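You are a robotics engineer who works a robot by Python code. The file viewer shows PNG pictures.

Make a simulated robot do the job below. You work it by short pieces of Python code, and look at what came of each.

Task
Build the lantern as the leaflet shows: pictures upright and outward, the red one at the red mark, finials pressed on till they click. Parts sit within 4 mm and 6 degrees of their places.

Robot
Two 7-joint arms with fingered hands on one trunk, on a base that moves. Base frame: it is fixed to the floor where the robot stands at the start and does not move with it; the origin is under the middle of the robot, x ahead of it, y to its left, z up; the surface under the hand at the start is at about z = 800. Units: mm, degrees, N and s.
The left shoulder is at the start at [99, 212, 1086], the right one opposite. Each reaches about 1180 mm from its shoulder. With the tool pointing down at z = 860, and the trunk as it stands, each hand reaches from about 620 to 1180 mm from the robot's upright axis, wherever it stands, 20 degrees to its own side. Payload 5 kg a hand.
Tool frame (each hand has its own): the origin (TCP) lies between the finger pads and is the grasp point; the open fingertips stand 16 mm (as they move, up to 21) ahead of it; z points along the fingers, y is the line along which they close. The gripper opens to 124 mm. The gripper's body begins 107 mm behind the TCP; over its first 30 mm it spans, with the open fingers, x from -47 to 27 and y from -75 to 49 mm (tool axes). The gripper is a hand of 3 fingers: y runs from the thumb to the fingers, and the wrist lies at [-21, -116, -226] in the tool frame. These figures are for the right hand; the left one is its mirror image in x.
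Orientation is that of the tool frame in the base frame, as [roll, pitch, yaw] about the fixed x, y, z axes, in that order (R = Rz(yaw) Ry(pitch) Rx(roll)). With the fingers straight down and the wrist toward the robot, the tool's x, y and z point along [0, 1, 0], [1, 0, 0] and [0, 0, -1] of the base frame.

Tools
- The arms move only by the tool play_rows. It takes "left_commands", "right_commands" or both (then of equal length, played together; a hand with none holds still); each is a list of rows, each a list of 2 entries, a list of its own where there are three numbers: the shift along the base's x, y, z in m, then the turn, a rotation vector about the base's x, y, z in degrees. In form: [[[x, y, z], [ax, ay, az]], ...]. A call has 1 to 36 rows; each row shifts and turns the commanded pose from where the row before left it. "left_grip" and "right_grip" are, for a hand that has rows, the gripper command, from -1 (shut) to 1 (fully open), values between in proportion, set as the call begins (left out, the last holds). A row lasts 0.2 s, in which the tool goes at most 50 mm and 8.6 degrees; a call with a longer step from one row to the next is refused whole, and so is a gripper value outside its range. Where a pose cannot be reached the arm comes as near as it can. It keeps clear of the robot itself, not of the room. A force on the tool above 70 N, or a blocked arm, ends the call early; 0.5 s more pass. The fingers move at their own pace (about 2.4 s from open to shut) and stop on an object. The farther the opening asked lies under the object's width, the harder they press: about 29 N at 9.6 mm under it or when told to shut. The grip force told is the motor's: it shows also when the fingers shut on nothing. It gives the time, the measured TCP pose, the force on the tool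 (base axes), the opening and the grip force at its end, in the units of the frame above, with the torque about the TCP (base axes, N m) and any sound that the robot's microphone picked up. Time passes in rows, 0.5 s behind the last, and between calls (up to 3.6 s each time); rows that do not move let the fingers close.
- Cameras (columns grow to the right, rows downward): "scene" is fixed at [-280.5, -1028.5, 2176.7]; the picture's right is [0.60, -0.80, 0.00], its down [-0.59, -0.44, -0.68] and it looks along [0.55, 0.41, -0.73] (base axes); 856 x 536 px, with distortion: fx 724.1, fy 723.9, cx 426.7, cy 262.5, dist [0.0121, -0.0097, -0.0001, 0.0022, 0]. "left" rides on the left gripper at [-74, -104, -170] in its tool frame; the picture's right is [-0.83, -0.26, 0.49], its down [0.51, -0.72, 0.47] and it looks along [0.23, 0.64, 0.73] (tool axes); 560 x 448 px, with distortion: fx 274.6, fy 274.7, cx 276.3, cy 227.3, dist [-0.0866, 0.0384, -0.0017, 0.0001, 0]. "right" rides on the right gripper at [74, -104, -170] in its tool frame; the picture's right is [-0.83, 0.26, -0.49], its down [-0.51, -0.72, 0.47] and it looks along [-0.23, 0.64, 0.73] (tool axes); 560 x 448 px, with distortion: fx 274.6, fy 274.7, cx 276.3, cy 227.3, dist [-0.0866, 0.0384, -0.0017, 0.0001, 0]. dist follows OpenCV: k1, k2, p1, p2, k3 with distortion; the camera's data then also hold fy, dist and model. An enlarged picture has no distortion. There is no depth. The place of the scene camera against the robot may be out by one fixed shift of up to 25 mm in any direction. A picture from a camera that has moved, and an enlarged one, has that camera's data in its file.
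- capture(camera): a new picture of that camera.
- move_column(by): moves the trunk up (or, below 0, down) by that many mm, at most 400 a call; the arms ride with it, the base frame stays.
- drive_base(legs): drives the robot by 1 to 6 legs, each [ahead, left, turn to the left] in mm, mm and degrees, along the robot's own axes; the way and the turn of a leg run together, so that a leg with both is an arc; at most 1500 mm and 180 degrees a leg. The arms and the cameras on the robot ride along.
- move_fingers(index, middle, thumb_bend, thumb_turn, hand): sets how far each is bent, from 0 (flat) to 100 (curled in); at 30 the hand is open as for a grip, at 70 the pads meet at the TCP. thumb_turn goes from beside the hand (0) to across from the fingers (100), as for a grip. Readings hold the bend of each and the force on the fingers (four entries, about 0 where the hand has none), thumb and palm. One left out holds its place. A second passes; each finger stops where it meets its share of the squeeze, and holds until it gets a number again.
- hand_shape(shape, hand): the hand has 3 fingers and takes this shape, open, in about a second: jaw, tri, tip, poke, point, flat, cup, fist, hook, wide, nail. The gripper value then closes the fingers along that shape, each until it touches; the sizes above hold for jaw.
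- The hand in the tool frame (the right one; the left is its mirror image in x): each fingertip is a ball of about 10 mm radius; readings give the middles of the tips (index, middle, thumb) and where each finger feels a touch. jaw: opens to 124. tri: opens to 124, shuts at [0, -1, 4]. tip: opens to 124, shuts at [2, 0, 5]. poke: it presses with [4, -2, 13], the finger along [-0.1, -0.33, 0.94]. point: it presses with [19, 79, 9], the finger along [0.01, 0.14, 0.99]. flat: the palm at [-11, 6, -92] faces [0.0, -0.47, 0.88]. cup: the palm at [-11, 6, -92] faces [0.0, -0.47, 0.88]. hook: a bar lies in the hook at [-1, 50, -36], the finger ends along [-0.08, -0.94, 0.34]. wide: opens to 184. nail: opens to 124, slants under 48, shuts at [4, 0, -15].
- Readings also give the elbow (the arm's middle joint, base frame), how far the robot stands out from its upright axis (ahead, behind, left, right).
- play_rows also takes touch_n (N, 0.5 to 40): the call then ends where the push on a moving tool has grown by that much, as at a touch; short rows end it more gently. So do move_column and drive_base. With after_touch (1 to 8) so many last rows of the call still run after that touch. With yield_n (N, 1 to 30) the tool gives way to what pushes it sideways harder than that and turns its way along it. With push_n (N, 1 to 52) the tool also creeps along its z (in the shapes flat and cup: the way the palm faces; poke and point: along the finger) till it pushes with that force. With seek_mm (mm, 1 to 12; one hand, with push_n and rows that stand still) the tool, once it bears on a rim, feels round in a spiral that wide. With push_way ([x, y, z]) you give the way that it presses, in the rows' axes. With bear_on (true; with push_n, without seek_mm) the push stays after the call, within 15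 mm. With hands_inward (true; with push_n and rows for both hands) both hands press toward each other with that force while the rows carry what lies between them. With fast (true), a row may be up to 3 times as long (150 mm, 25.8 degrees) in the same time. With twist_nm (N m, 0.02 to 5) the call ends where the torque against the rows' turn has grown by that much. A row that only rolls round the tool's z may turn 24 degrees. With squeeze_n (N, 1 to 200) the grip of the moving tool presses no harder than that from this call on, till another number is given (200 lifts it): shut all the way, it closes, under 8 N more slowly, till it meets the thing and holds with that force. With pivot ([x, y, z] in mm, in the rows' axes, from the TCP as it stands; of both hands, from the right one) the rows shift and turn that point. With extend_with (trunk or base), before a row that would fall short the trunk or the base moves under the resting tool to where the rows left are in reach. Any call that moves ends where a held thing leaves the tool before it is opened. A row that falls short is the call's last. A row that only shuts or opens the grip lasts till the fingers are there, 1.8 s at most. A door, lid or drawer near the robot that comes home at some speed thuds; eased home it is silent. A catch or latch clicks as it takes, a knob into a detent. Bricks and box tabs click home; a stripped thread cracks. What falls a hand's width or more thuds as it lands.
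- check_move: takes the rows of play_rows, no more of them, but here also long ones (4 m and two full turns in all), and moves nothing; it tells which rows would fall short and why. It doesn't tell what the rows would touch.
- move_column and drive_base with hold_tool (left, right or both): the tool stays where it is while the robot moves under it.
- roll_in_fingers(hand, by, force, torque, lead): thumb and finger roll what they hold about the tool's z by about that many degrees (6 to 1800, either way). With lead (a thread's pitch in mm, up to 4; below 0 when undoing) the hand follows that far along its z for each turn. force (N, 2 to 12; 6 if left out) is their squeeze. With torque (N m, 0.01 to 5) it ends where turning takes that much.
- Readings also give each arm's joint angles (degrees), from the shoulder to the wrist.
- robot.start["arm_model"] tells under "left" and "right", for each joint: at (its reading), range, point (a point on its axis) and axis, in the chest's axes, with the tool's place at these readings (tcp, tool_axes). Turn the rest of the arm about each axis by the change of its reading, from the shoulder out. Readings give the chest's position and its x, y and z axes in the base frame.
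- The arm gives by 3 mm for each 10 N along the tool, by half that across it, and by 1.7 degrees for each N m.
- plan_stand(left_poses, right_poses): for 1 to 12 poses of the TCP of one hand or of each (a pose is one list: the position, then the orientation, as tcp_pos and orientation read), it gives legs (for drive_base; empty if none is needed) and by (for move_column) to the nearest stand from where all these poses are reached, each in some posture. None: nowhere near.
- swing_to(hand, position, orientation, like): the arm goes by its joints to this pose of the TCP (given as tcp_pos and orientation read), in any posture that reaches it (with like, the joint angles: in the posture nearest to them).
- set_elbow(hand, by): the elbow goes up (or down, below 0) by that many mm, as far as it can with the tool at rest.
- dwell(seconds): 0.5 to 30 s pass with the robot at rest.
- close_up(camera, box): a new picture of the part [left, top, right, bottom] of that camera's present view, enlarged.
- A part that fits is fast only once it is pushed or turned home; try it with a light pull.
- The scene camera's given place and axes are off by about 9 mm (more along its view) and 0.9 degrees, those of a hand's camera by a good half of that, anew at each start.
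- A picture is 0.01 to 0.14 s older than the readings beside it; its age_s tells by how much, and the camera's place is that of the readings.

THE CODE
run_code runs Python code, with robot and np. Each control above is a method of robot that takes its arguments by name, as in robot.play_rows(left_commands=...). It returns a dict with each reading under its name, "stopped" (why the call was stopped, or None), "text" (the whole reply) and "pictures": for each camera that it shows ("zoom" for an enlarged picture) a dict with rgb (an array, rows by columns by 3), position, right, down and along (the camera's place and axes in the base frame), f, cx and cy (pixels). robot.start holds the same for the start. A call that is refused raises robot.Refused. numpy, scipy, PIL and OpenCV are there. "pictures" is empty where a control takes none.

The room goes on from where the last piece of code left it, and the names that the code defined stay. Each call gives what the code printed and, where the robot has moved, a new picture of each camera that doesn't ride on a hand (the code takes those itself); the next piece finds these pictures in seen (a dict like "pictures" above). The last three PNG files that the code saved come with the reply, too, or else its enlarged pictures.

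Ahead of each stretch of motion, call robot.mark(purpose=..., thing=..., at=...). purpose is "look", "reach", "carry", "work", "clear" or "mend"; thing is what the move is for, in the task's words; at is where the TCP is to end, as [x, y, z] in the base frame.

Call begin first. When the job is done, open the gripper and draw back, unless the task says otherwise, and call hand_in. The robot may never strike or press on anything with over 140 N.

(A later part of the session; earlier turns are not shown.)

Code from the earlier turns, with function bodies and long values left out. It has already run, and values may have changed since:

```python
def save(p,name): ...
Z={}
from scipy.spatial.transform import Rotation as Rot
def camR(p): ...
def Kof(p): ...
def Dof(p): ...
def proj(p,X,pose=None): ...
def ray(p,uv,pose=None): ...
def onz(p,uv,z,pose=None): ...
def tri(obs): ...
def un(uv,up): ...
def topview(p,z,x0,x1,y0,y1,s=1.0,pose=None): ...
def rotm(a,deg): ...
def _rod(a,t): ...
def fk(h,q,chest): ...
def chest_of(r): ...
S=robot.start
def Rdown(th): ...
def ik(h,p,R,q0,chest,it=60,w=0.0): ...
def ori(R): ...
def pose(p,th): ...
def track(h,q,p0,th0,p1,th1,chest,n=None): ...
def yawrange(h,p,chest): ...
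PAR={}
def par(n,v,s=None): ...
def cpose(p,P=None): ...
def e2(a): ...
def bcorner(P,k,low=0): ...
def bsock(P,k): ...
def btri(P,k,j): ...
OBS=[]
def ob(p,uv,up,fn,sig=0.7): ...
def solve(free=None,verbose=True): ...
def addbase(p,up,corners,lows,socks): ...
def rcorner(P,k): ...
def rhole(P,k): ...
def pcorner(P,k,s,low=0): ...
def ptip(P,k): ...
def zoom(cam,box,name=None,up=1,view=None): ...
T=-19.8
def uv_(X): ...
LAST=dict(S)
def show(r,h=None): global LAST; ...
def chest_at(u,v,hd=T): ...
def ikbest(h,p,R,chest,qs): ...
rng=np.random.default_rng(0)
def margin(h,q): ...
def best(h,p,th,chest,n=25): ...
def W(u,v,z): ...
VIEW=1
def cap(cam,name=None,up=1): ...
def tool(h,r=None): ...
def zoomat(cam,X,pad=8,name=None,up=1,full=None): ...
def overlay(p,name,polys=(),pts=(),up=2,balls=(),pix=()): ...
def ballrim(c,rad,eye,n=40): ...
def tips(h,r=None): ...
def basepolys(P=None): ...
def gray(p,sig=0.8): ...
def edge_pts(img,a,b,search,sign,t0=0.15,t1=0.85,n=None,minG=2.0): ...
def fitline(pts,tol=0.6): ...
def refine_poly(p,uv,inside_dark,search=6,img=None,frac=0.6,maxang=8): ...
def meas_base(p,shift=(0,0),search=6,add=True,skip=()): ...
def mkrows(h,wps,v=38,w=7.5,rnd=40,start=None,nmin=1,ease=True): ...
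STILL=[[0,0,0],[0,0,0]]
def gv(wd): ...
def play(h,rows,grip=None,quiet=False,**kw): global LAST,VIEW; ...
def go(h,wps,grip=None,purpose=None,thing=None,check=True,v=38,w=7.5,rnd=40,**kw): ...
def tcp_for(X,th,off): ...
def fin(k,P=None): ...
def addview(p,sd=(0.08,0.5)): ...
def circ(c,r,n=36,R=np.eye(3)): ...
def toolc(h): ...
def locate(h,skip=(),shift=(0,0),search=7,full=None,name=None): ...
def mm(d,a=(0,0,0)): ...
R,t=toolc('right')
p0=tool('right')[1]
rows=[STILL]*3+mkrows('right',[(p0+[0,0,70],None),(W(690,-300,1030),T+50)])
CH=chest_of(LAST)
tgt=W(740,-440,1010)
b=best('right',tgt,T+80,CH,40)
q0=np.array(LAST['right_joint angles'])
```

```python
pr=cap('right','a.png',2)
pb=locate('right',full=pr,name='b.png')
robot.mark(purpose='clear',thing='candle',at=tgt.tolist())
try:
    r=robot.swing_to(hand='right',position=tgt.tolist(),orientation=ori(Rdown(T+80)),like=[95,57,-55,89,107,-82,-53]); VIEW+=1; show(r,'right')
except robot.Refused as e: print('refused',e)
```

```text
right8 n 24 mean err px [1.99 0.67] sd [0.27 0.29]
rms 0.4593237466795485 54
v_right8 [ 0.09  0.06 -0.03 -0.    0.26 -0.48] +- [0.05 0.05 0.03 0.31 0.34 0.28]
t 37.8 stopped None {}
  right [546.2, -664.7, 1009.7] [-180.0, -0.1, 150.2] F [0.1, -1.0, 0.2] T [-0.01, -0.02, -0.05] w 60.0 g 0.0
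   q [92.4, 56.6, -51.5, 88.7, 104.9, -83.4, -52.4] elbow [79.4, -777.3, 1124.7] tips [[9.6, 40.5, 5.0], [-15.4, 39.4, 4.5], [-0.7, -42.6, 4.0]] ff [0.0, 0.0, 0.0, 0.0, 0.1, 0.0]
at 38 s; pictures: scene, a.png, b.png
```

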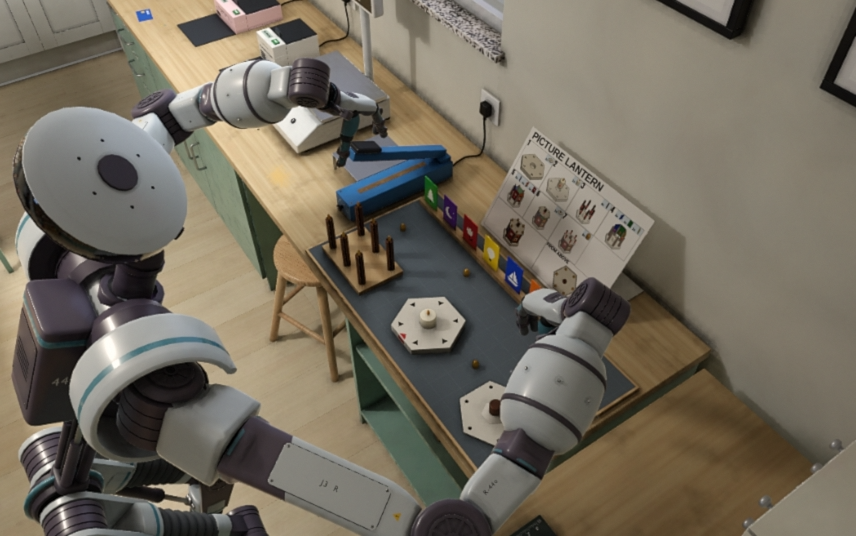

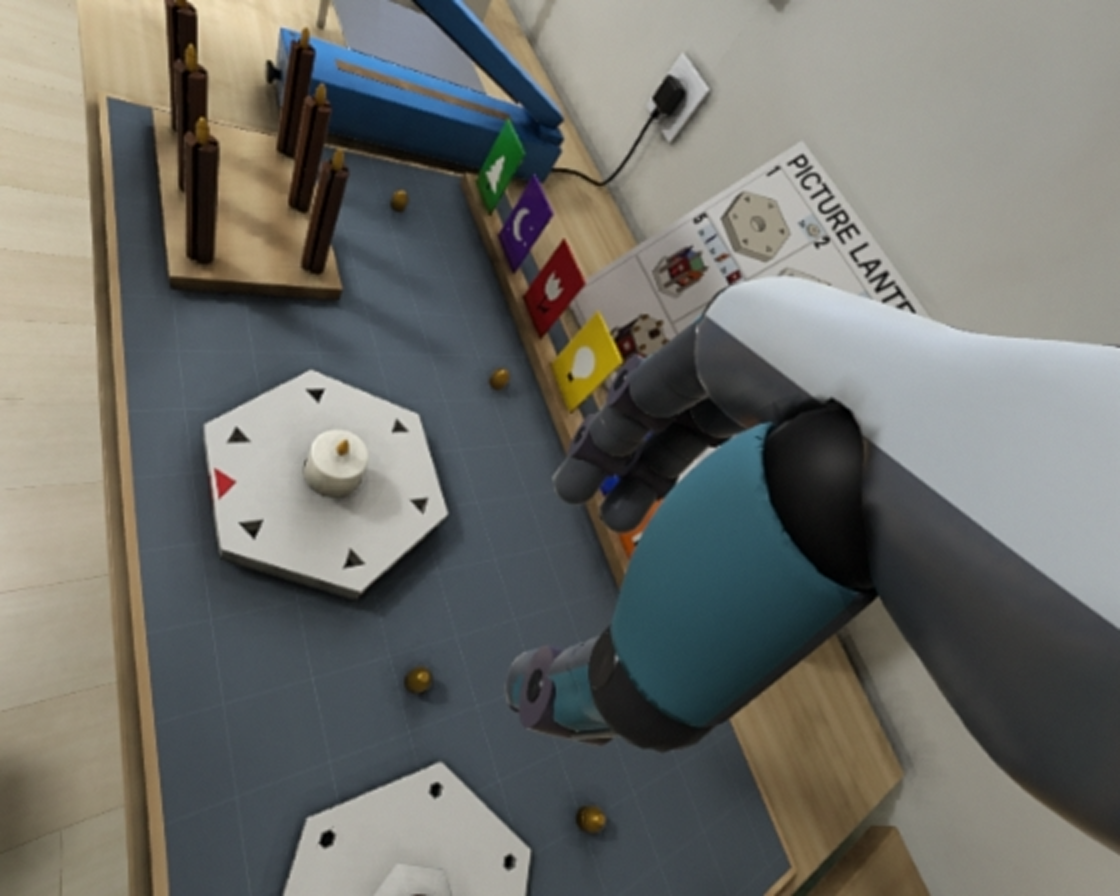

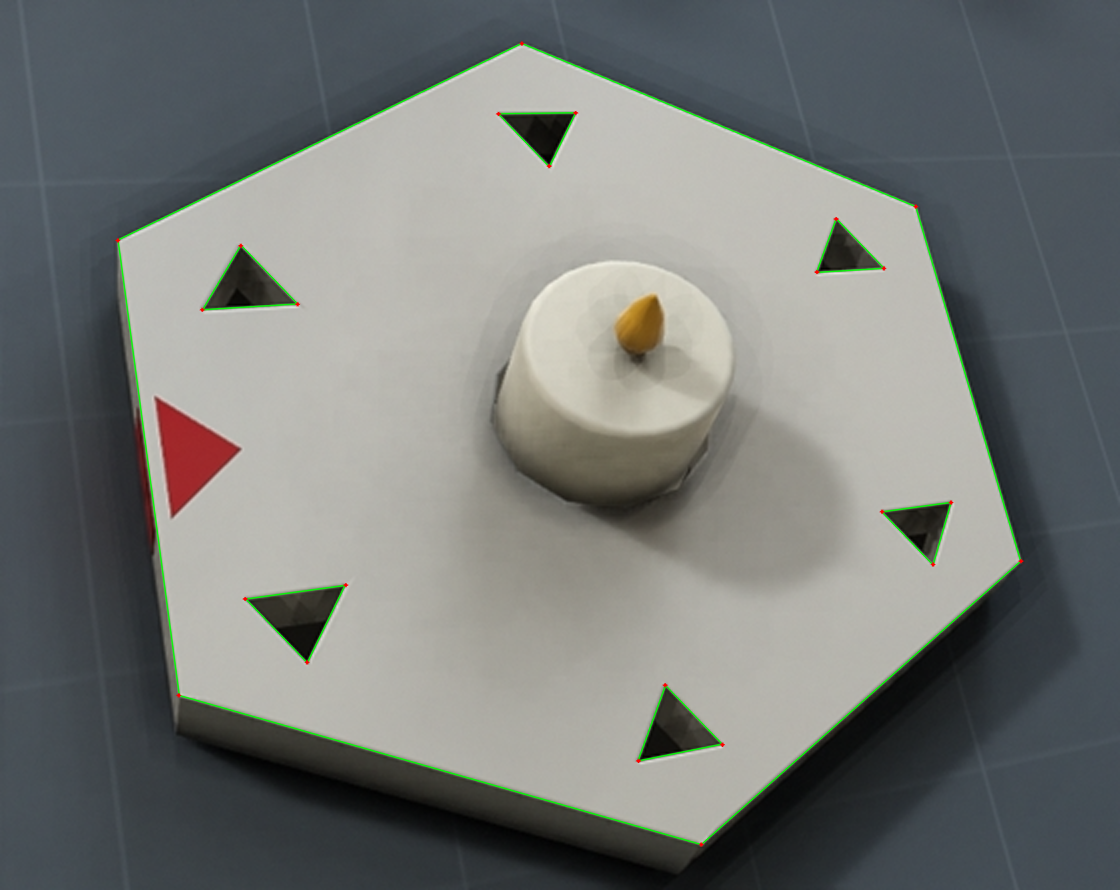

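```python
pr=cap('right','a.png',2); RW=pr
pb=locate('right',full=pr); RWVIEW=pr['view']
zs=zoomat('scene',basepolys()[0],5); meas_base(zs)
s=solve(verbose=False)
for n in('c_scene','c_left','c_right','base','bdim','hold','rack'): print(n,PAR[n])
pl=cap('left')
za=zoomat('left',[ptip(PAR,4)],38,'b.png',2,full=pl)
zb=zoomat('left',[ptip(PAR,2)],38,'c.png',2,full=pl)
```

```text
right9 n 24 mean err px [3.11 1.83] sd [0.4  0.29]
rms 0.4909160756788621 54
v_right9 [-0.03  0.08  0.06 -0.25  0.29  0.63] +- [0.04 0.04 0.02 0.3  0.23 0.33]
scene9 n 24 mean err px [0.04 0.06] sd [0.16 0.15]
c_scene [  0.13  -0.43   0.28  -8.05 -10.17  10.72]
c_left [ 0.23 -0.65 -0.15 -5.14  0.47 -0.38]
c_right [-0.2  -0.35 -0.06 -3.39  0.07  7.11]
base [ 573.65 -371.44  828.04  -19.63]
bdim [88.03 65.98  8.82 19.5 ]
hold [709.41 -49.6  941.22 -19.63  74.77  85.21]
rack [ 909.02 -130.7   908.24  -19.51   90.     57.17  823.93]
at 38 s; pictures: a.png, b.png, c.png
```

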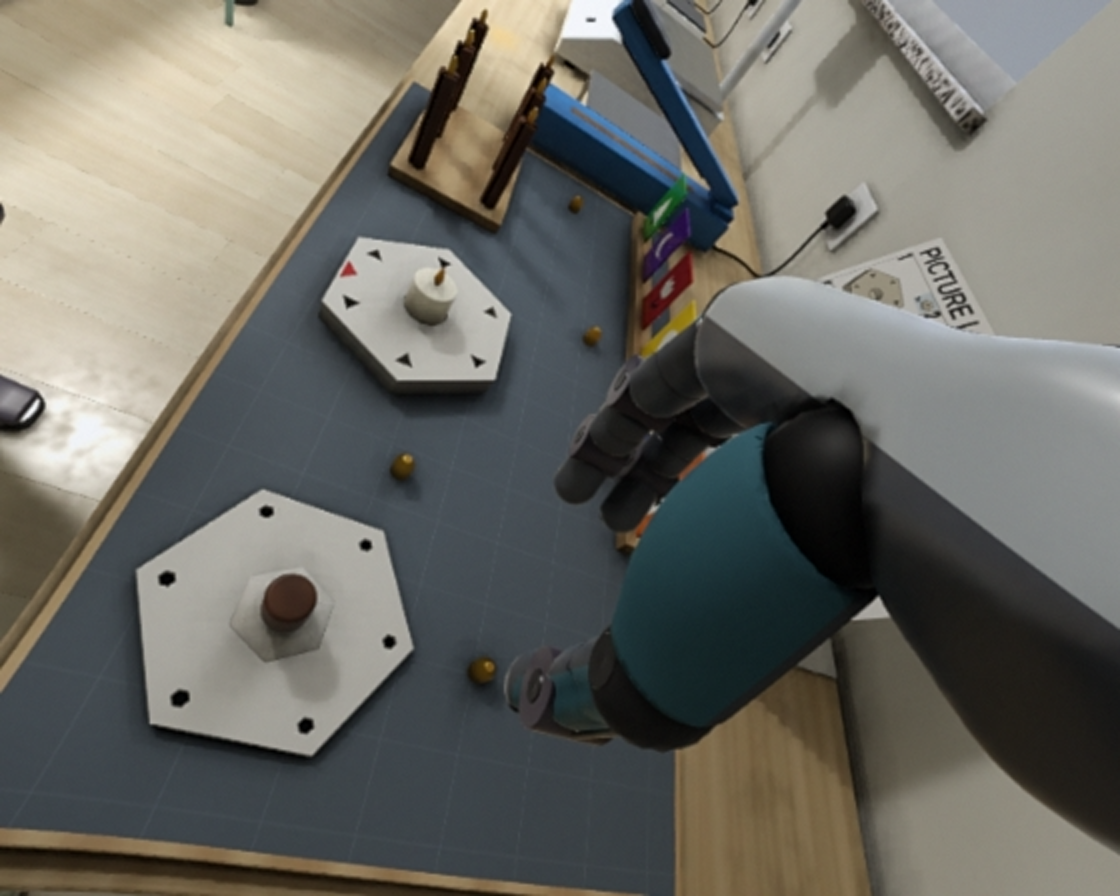

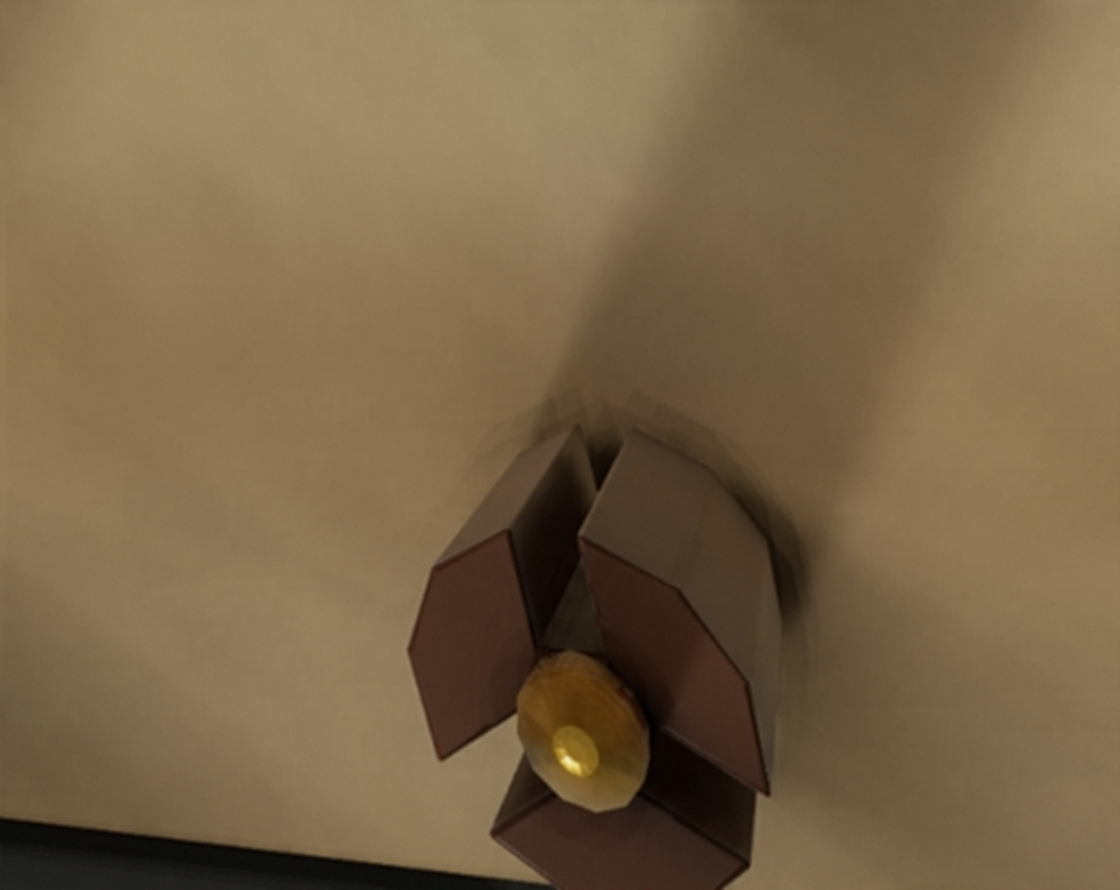

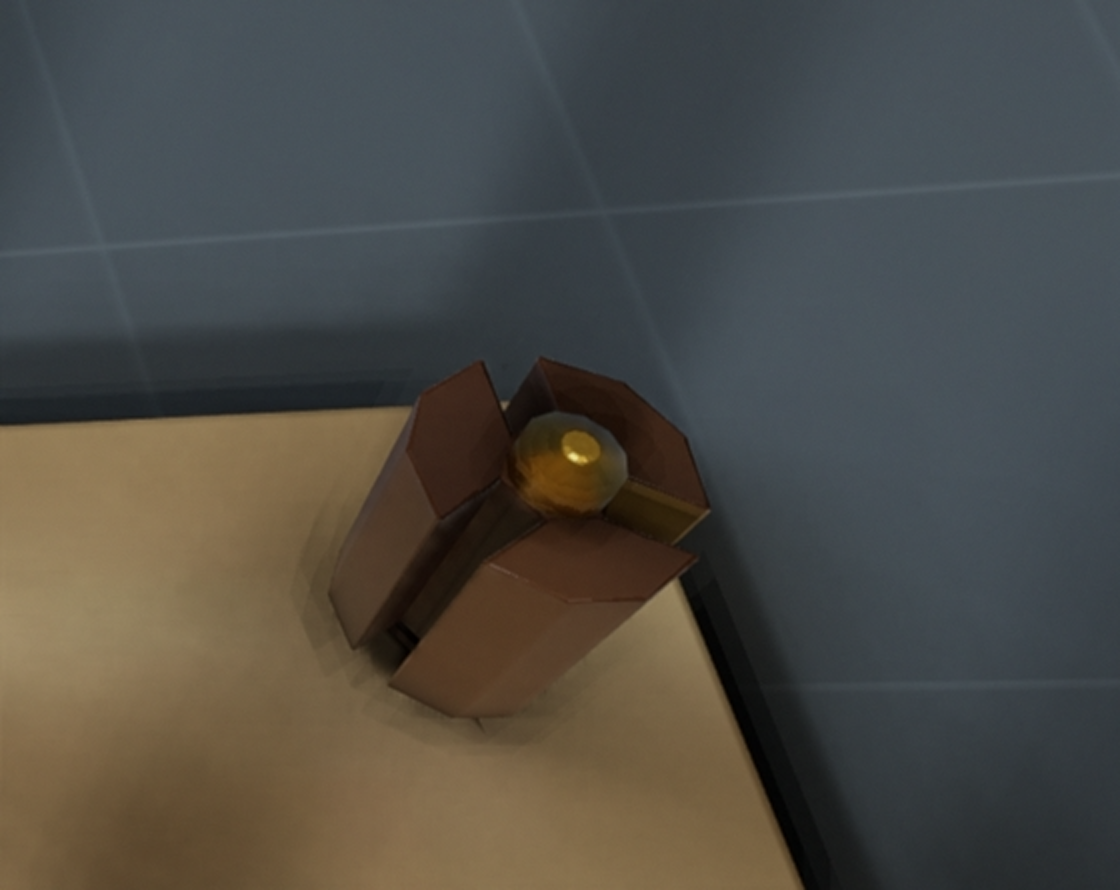

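```python
addview(za)
par('pdim',[10,16,47,925,824]); par('pphi',np.ones(6)*(T-30),20)
def pvert(P,k,j,i,low=0):
    r,a1,a2,zt,zb=P['pdim']; X=ptip(P,k).copy(); X[2]=zb if low else zt
    return X+r*e2(P['pphi'][k]+120*j+[-a2,-a1,a1,a2][i])
def addverts(p,k,uvs,low=0,up=2):
    for uv in uvs:
        c=[(np.linalg.norm(proj(p,pvert(PAR,k,j,i,low),cpose(p))-un(uv,up)),j,i) for j in range(3) for i in range(4)]
        d,j,i=min(c); print(k,j,i,round(d),end='; ')
        ob(p,uv,up,lambda P,k=k,j=j,i=i,low=low:pvert(P,k,j,i,low),1.2)
v2=[(484,362),(421,396),(407,450),(439,517),(541,357),(626,382),(686,438),(710,510),(697,560),(644,600),(571,601),(488,565)]
for z in (922,925,928):
    X=onz(zb,un(v2,2),z,cpose(zb)); c=X.mean(0); print(z,c-ptip(PAR,2),np.linalg.norm(X-c,axis=1).mean(),(np.degrees(np.arctan2((X-c)[:,1],(X-c)[:,0]))-T).round())
```

```text
922 [  0.1   -1.49 -19.22] 10.014544550813811 [  12.   47.   75.  107.  -12.  -45.  -75. -108. -134.  195.  166.  133.]
925 [ -0.15  -0.93 -16.22] 9.930124727232798 [  12.   47.   75.  107.  -12.  -45.  -75. -108. -134.  195.  166.  133.]
928 [ -0.4   -0.38 -13.22] 9.84570490365178 [  12.   47.   75.  107.  -12.  -45.  -75. -108. -134.  195.  166.  133.]
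at 38 s; pictures: none, as the robot has not moved
```

```python
par('pdim',[10,15,47,926,824]); par('pphi',np.ones(6)*(T+60),3)
addverts(zb,2,v2); addverts(za,4,[(510,530),(433,569),(408,651),(441,759),(580,537),(678,589),(748,685),(770,795),(491,833),(749,866)])
addverts(Z['rposts'],5,[(214,146),(201,168),(222,204),(315,240),(368,245),(401,233),(243,136)])
addverts(Z['rposts'],5,[(316,727),(352,748),(414,753),(437,735)],low=1)
addverts(zb,2,[(330,596),(354,649),(390,685),(448,715)],low=1)
ob(za,(576,751),2,lambda P:ptip(P,4),1); ob(zb,(580,447),2,lambda P:ptip(P,2),1)
s=solve(verbose=False); print()
for n in('c_scene','c_left','c_right','base','bdim','hold','rack','pdim','pphi'): print(n,PAR[n])
T=float(PAR['base'][3]); U=e2(T);V=e2(T+90)
POFF=np.array([3.5,2,0])
g=tcp_for([*ptip(PAR,5)[:2],975],T,POFF)
r=go('left',[(g+[0,0,30],T),(g,None)],grip=gv(44),purpose='reach',thing='post')
pl=cap('left','a.png',2)
za=zoomat('left',[ptip(PAR,5),ptip(PAR,5)-[0,0,118]],20,full=pl)
def postpolys(k): return [[pvert(PAR,k,j,i,low) for i in range(4)] for j in range(3) for low in(0,1)]
overlay(za,'b.png',postpolys(5),pts=[ptip(PAR,5)])
```

```text
2 0 0 8; 2 0 1 4; 2 0 2 5; 2 0 3 7; 2 2 3 5; 2 2 2 6; 2 2 1 6; 2 2 0 4; 2 1 3 4; 2 1 2 5; 2 1 1 7; 2 1 0 7; 4 0 0 7; 4 0 1 5; 4 0 2 4; 4 0 3 8; 4 2 3 3; 4 2 2 6; 4 2 1 6; 4 2 0 5; 4 1 0 8; 4 1 3 7; 5 1 0 5; 5 1 1 3; 5 1 2 5; 5 2 0 2; 5 2 1 2; 5 2 2 3; 5 0 3 4; 5 1 2 5; 5 1 3 3; 5 2 1 1; 5 2 2 1; 2 0 2 5; 2 0 3 7; 2 1 0 7; 2 1 1 5; 
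c_scene [  0.12  -0.43   0.28  -7.85 -10.2   10.79]
c_left [ 0.05 -0.63 -0.13 -5.3  -0.44  0.11]
c_right [-0.19 -0.34 -0.07 -3.42  0.13  7.08]
base [ 573.61 -371.47  828.05  -19.63]
bdim [88.02 65.97  8.81 19.49]
hold [709.36 -49.57 941.38 -19.6   74.91  85.02]
rack [ 908.97 -130.63  908.13  -19.49   90.     57.17  823.77]
pdim [  9.88  15.12  47.6  925.52 825.04]
pphi [40.2  40.2  40.45 40.2  40.39 39.64]
t 40.1 stopped None {"left joints allow a turn about the tool's z of": [250.0, -90.0]}
  left [575.6, -164.5, 974.3] [180.0, -0.1, 70.3] F [0.6, 0.3, -0.4] T [-0.06, 0.01, -0.02] w 43.1 g 0.0
   q [86.0, 53.6, -58.7, 136.4, 44.3, -95.3, 69.7] elbow [489.4, 319.2, 1082.0] tips [[-8.0, 30.1, 5.2], [15.8, 32.2, 4.8], [-0.3, -31.4, 2.7]] ff [0.0, 0.0, 0.1, 0.0, 0.0, 0.0]
at 40 s; pictures: scene, a.png, b.png
```

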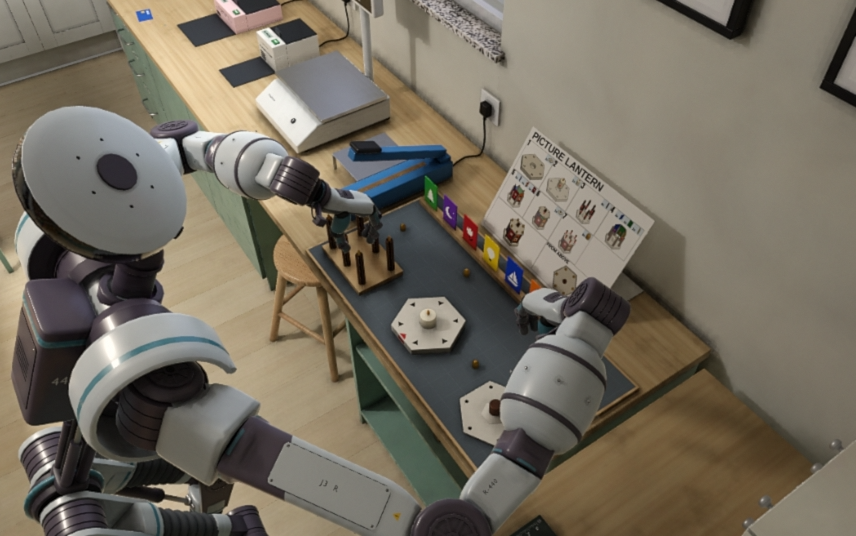

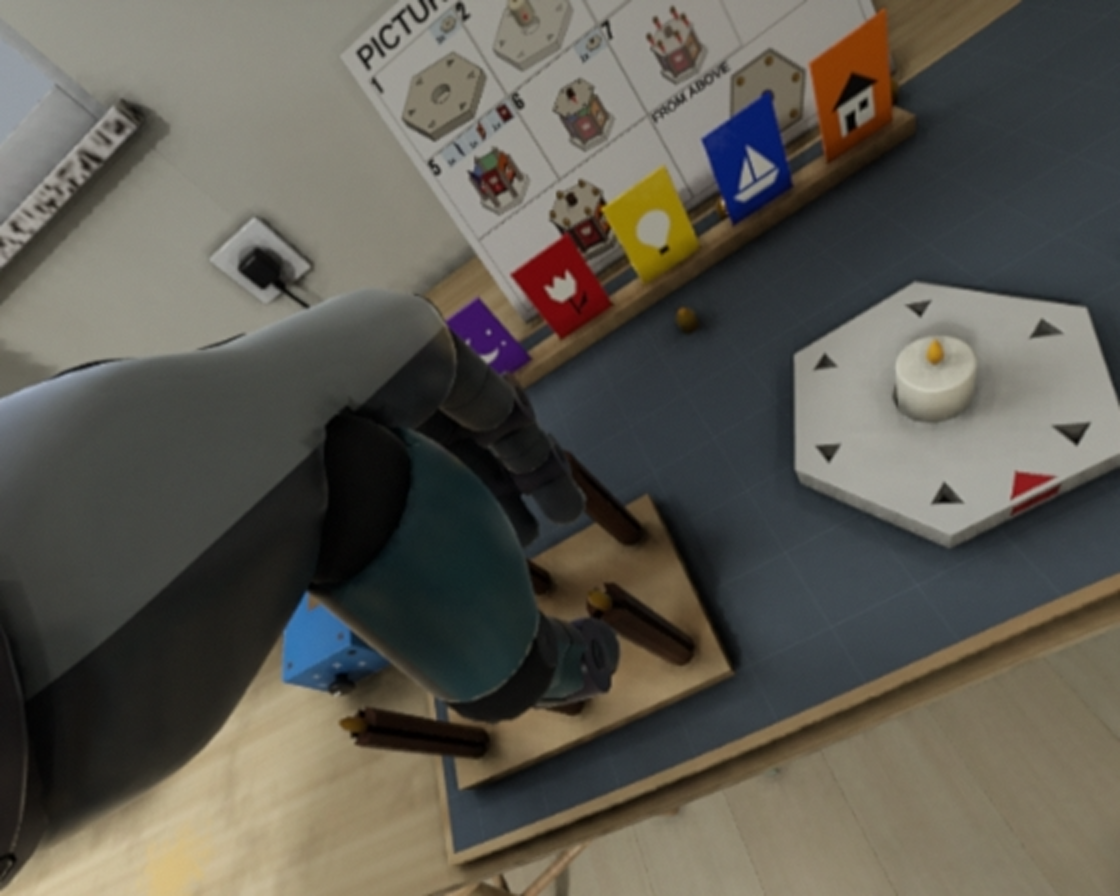

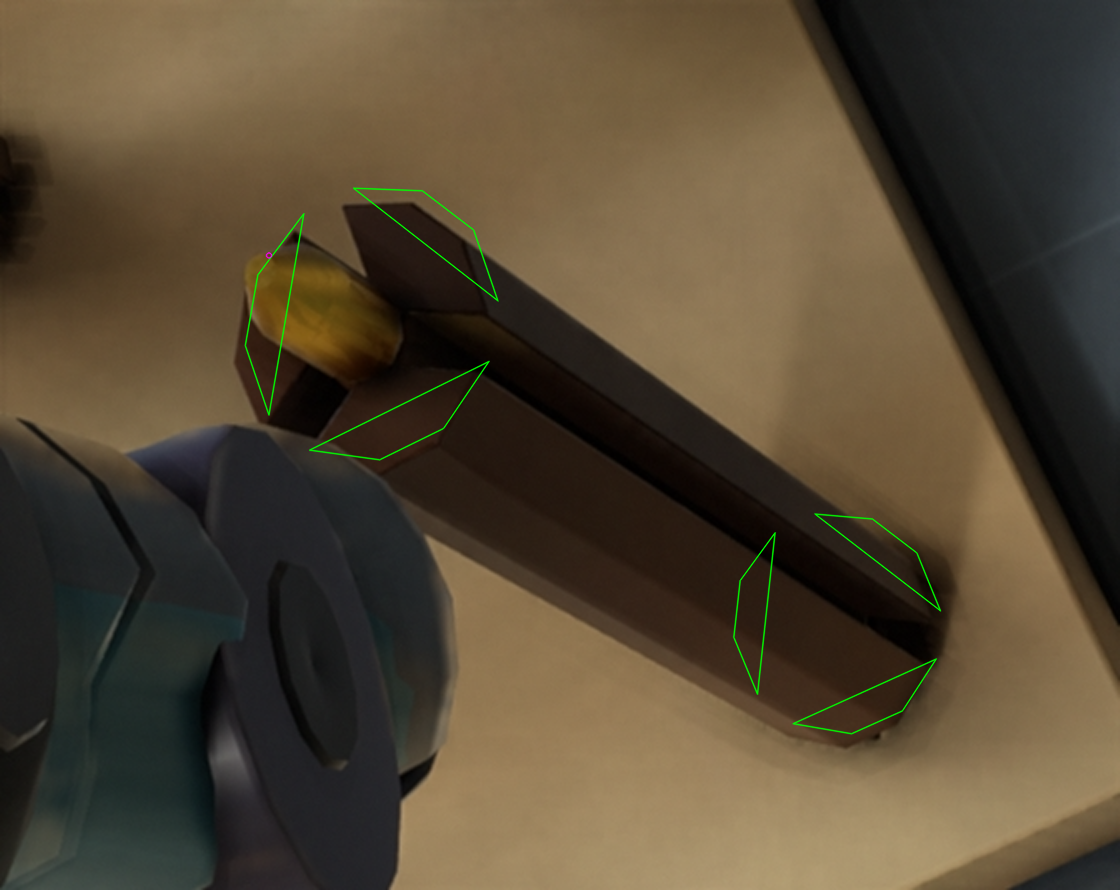

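```python
pb=zoomat('left',basepolys()[0],5,full=pl); meas_base(pb,search=9)
addverts(za,5,[(343,206),(412,203),(462,243),(487,313),(480,374),(433,443),(235,361)]); print()
addverts(za,5,[(846,747),(896,724)],low=1); print()
s=solve(verbose=False)
for n in('c_scene','c_left','c_right','base','hold','pdim','pphi','v_'+pb['view']): print(n,PAR[n])
Z['lpan2']=zoom('left',[290,0,460,150],'b.png',2)
Z['fin6']=zoom('left',[340,85,385,125],'c.png',2)
overlay(za,'a.png',postpolys(5),pts=[ptip(PAR,5)])
```

```text
left10 n 24 mean err px [-0.83  0.73] sd [0.49 0.37]
5 2 3 10; 5 2 2 8; 5 2 1 9; 5 2 0 8; 5 1 3 8; 5 1 2 9; 5 0 2 9; 
5 1 1 7; 5 1 2 7; 
c_scene [  0.13  -0.43   0.28  -7.91 -10.13  10.83]
c_left [ 0.15 -0.58 -0.05 -5.58 -0.08  0.76]
c_right [-0.19 -0.34 -0.07 -3.45  0.15  7.  ]
base [ 573.53 -371.51  828.16  -19.63]
hold [710.12 -49.16 940.77 -19.75  74.89  85.09]
pdim [  9.88  15.05  47.61 924.85 823.88]
pphi [40.2  40.2  40.29 40.2  40.28 40.07]
v_left10 [-0.04 -0.02 -0.04 -0.19 -0.24  0.08]
at 40 s; pictures: b.png, c.png, a.png
```

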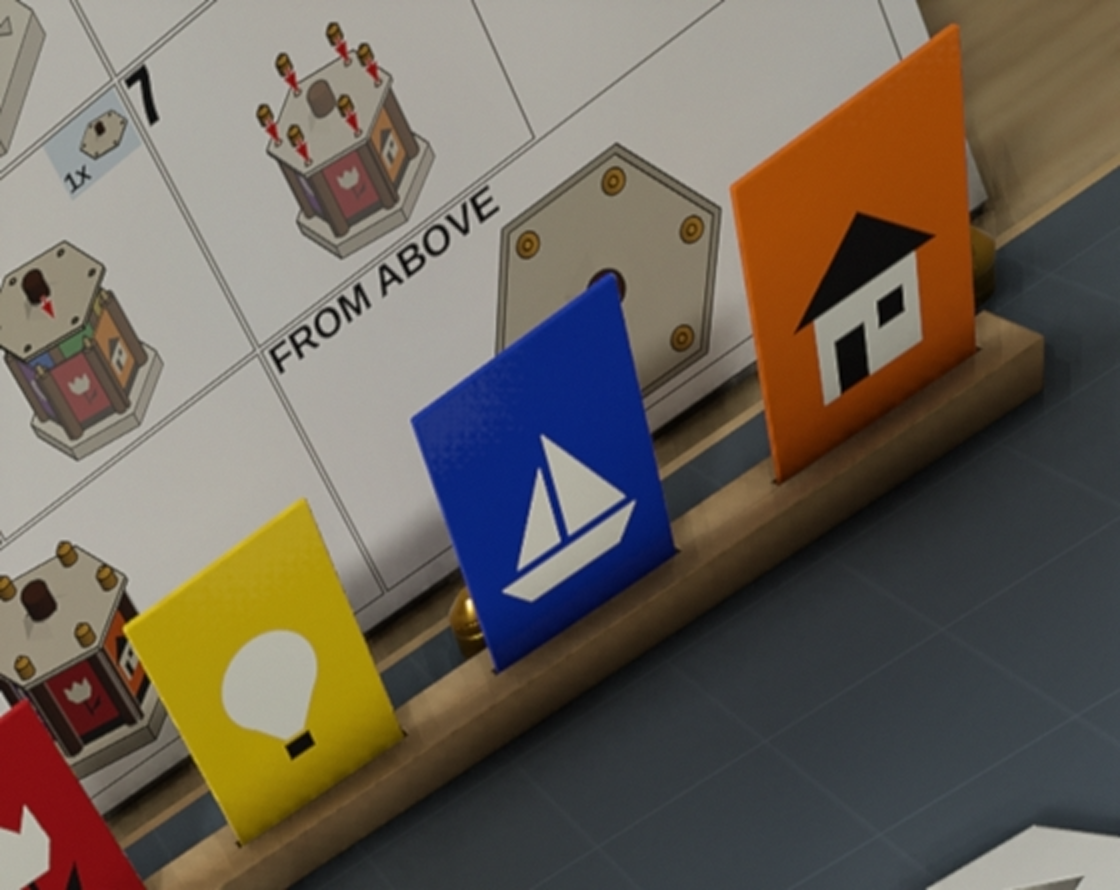

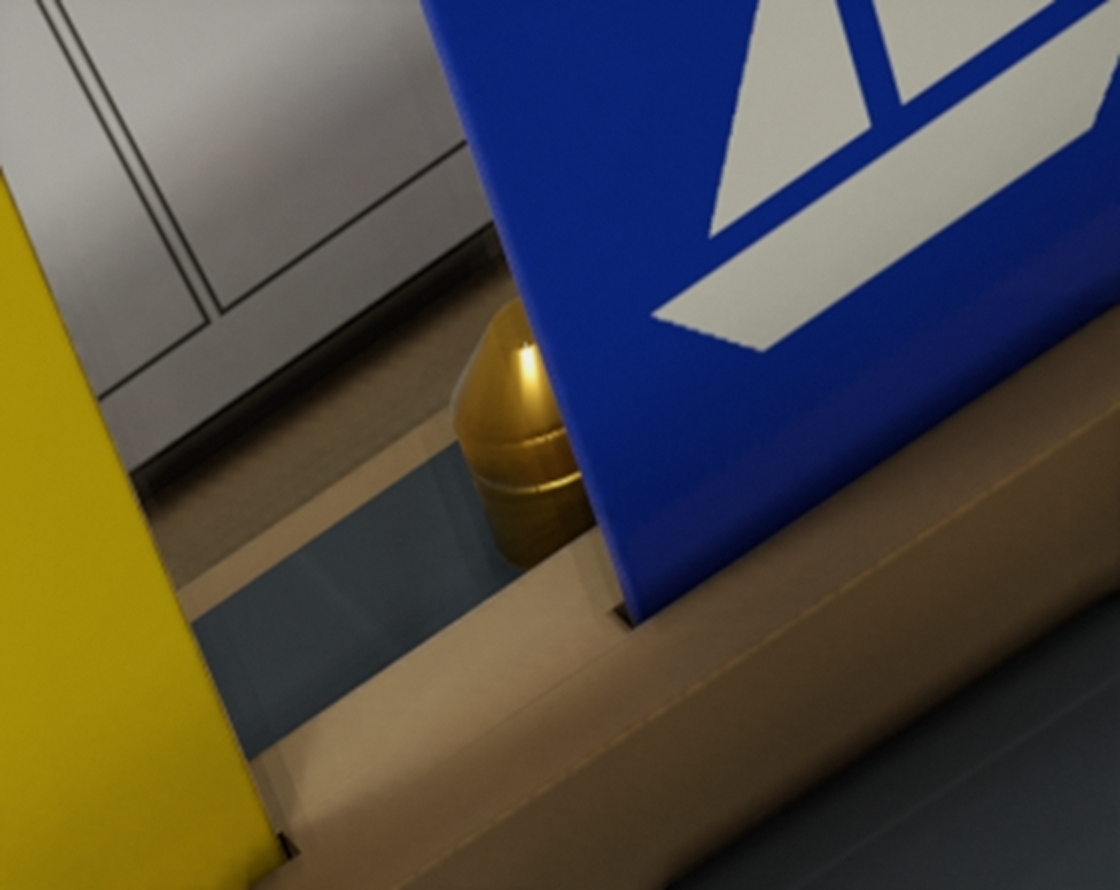

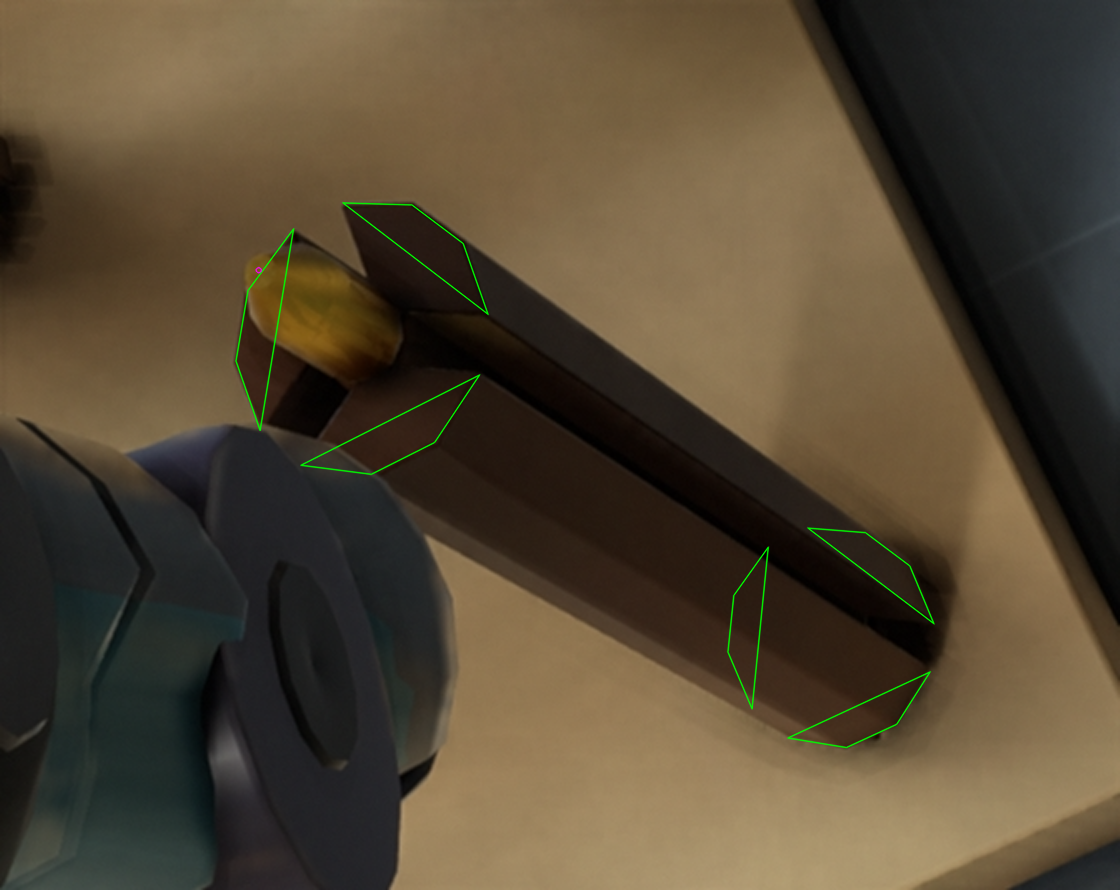

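```python
CMD={h:tool(h) for h in('left','right')}; LOG=[]
def play(h,rows,grip=None,quiet=False,gain=0.3,**kw):
    global VIEW,LAST
    a={h+'_commands':rows}
    if grip is not None: a[h+'_grip']=grip
    r=robot.play_rows(**a,**kw); VIEW+=1; LAST=r
    R,p=CMD[h]
    moved=False
    for d,w in rows:
        p=p+np.array(d)*1000; R=Rot.from_rotvec(np.radians(w)).as_matrix()@R; moved|=bool(np.abs(d).max()>0 or np.abs(w).max()>0)
    Rm,pm=tool(h); ep=pm-p; er=Rot.from_matrix(Rm@R.T).as_rotvec()
    if r['stopped'] or 'push_n' in kw or 'yield_n' in kw: CMD[h]=(Rm,pm)
    elif moved: CMD[h]=(Rot.from_rotvec(gain*er).as_matrix()@R,p+gain*ep); LOG.append((h,ep,np.degrees(er)))
    if not quiet:
        print(f"t {r['time']} {h}",r[h+'_tcp_pos'],r[h+'_orientation'],'err',ep,np.degrees(er),'F',r.get(h+'_mean force',r[h+'_wrist_force']),'w',r[h+'_width'],'g',r[h+'_gripper_force'],'elbow',r[h+'_elbow'])
        print('    q',r[h+'_joint angles'],'tips',r[h+'_fingertips'],'ff',r[h+'_finger forces'],'touch',r.get(h+'_touch'))
        ex={k:v for k,v in r.items() if k not in S and k!='pictures' and 'touch' not in k[-6:] and 'mean force' not in k and 'joints allow' not in k and not k.startswith('stopped in')}
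        if r['stopped'] or ex: print('    STOP',r['stopped'],ex)
    return r
def go(h,wps,grip=None,purpose=None,thing=None,check=True,v=38,w=7.5,rnd=40,pre=0,post=0,**kw):
    rows=[STILL]*pre+mkrows(h,wps,v,w,rnd,start=CMD[h])+[STILL]*post
    assert len(rows)<=36,len(rows)
    if check:
        c=robot.check_move(**{h+'_commands':rows})
        if 'every row is in reach' not in c['text']: print(c['text']); raise RuntimeError('not in reach')
    if purpose: robot.mark(purpose=purpose,thing=thing,at=[float(x) for x in wps[-1][0]])
    return play(h,rows,grip,**kw)
GZ=PAR['pdim'][3]-12
g=tcp_for([*ptip(PAR,5)[:2],GZ],T,POFF)
r=go('left',[(g,T)],purpose='reach',thing='post',v=25)
r=play('left',[STILL],grip=-1,squeeze_n=20)
pl=cap('left')
za=zoomat('left',[ptip(PAR,5),ptip(PAR,5)-[0,0,118]],20,full=pl); overlay(za,'a.png',postpolys(5),pts=[ptip(PAR,5)])
zs=zoomat('scene',[ptip(PAR,5)+[0,0,30],ptip(PAR,5)-[0,0,118]],10); overlay(zs,'b.png',postpolys(5),pts=[ptip(PAR,5)],up=1.5)
```

```text
t 41.6 left [577.6, -164.6, 913.7] [-179.9, -0.1, 70.5] err [ 1.23 -0.6   0.85] [0.13 0.06 0.13] F [-0.1, -0.3, -0.2] w 43.5 g 0.1 elbow [474.8, 328.7, 1060.1]
    q [81.4, 54.1, -62.6, 134.9, 37.3, -90.4, 70.6] tips [[-8.2, 32.4, 5.3], [15.8, 32.2, 4.8], [0.1, -32.3, 4.6]] ff [0.0, 0.1, 0.0, 0.1, 0.0, 0.1] touch None
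t 43.8 left [577.6, -164.7, 913.7] [180.0, -0.2, 70.4] err [ 0.86 -0.52  0.59] [ 0.15 -0.09 -0.01] F [0.14, 0.07, 0.32] w 10.1 g 14.0 elbow [472.7, 328.1, 1059.4]
    q [81.3, 54.1, -62.6, 134.9, 37.3, -90.4, 70.6] tips [[-9.1, 11.0, 3.4], [16.2, 14.8, 5.2], [0.0, -15.6, 3.5]] ff [9.2, 7.4, 0.0, 0.0, 10.2, 0.1] touch [[-2.9, 6.5, 3.8], [12.1, 9.1, 5.2], [1.4, -9.1, 2.8]]
at 44 s; pictures: scene, a.png, b.png
```

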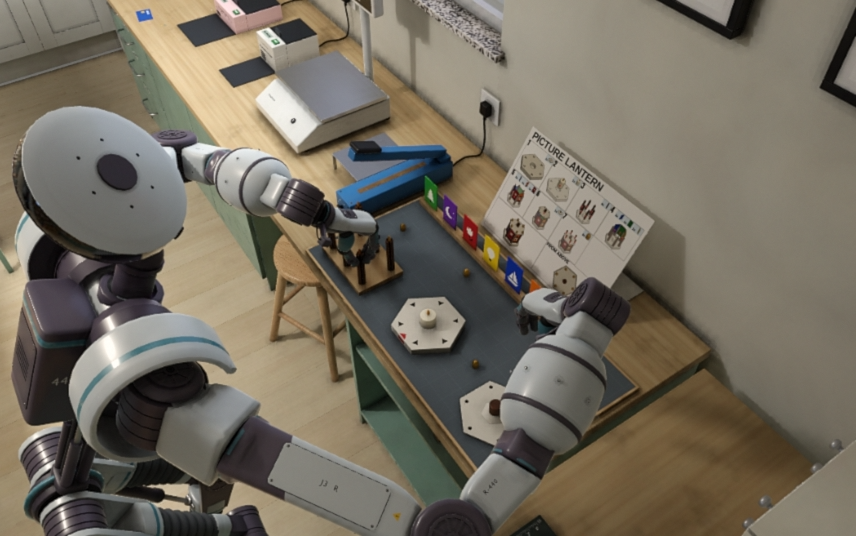

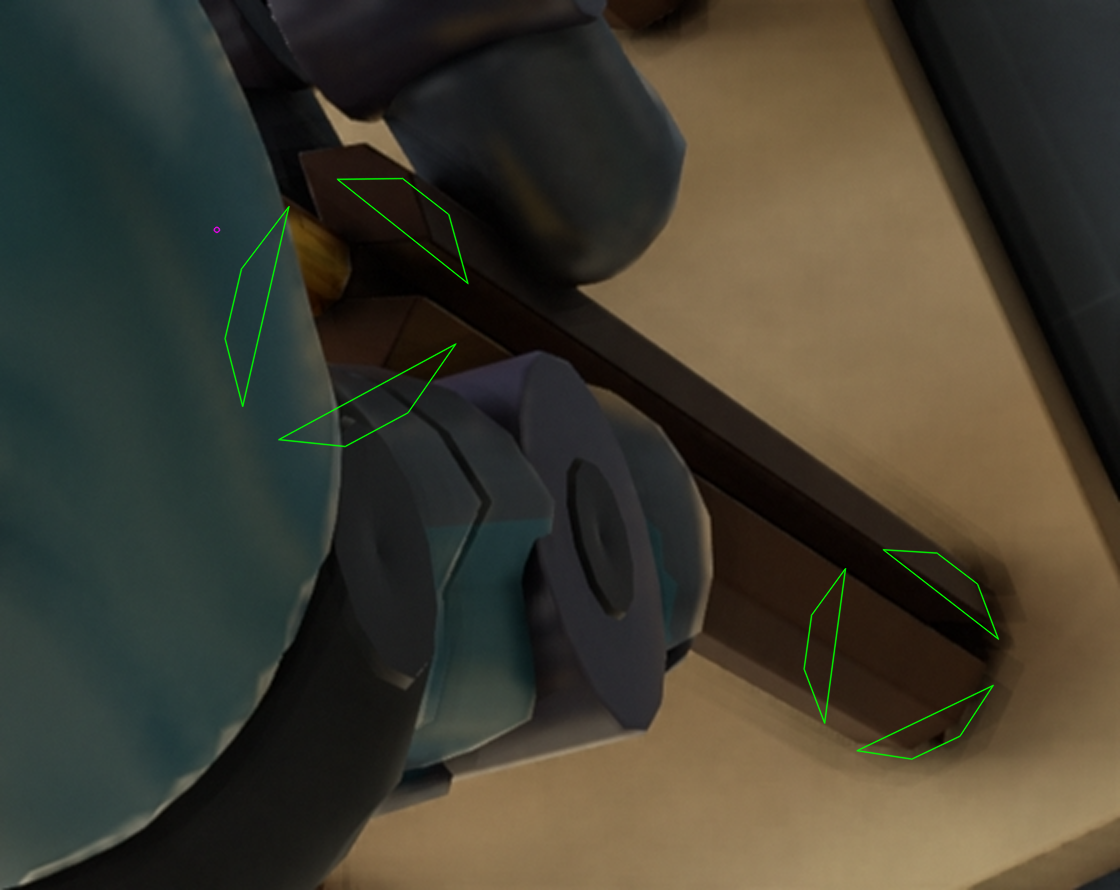

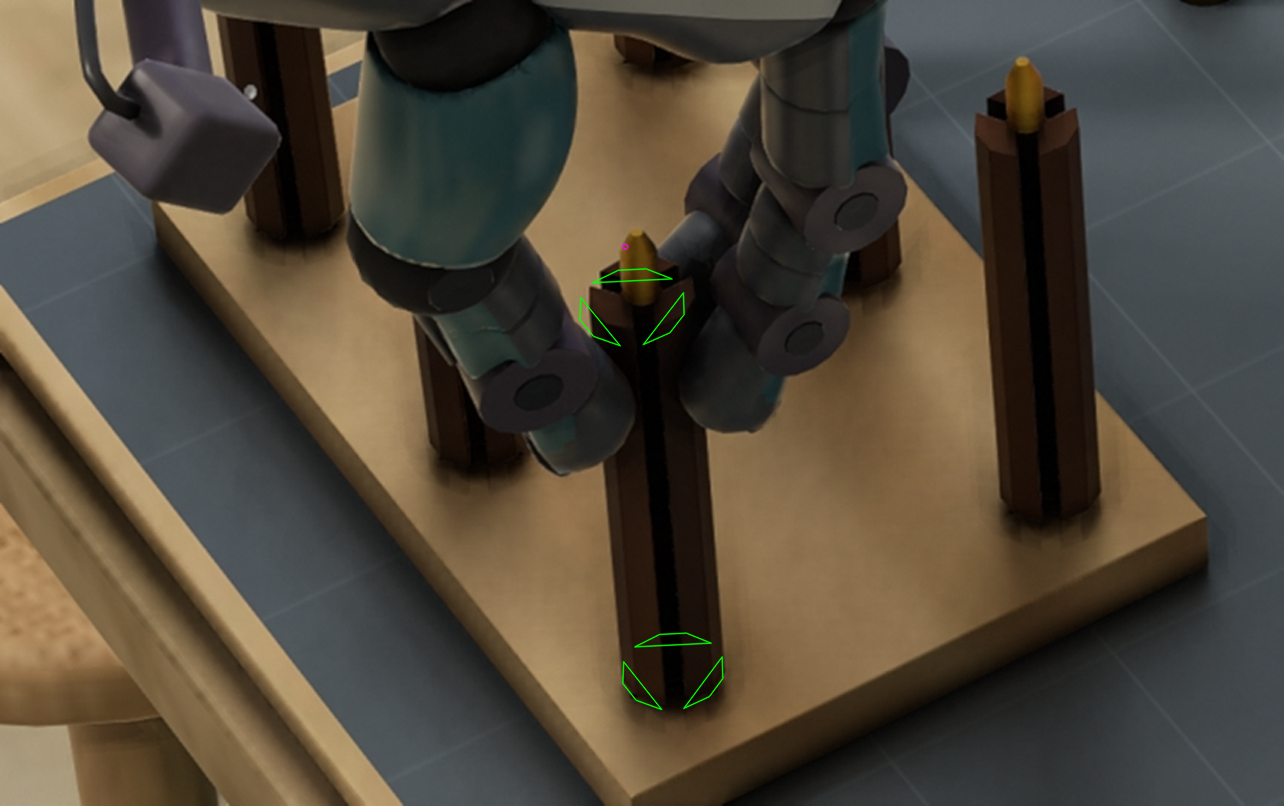

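```python
def sockhead(k): return T+(30 if k%2==0 else -30)
k=3; th=sockhead(k); BZ=PAR['base'][2]
p0=CMD['left'][1]
g=tcp_for([*bsock(PAR,k)[:2],BZ+(GZ-PAR['pdim'][4])+30],th,[4.5,1,0]); print(g)
r=go('left',[(p0+[0,0,55],None),(g+[0,0,22],th),(g,None)],purpose='carry',thing='post',v=30,rnd=25)
pl=cap('left'); pr=cap('right')
X=[bsock(PAR,k)-[0,0,5],bsock(PAR,k)+[0,0,140]]
za=zoomat('left',X,20,'a.png',2,full=pl); zs=zoomat('scene',X,6,'b.png',1.5); zr=zoomat('right',X,8,'c.png',2,full=pr)
```

```text
[ 504.57 -385.53  947.13]
t 46.7 left [505.5, -386.7, 947.6] [-179.9, 0.2, 40.3] err [ 0.93 -1.17  0.47] [-0.05  0.22 -0.07] F [-0.5, 0.0, -0.2] w 11.0 g 16.2 elbow [542.6, 127.1, 1038.6]
    q [90.5, 29.3, -68.4, 124.1, 43.0, -87.4, 53.7] tips [[-9.1, 11.0, 3.4], [15.8, 13.8, 3.8], [-1.1, -16.3, 2.9]] ff [7.1, 7.9, 0.0, 0.0, 12.2, 0.0] touch [[-3.6, 6.9, 4.8], [12.4, 7.9, 3.9], [0.9, -7.7, 3.0]]
at 47 s; pictures: scene, a.png, b.png, c.png
```

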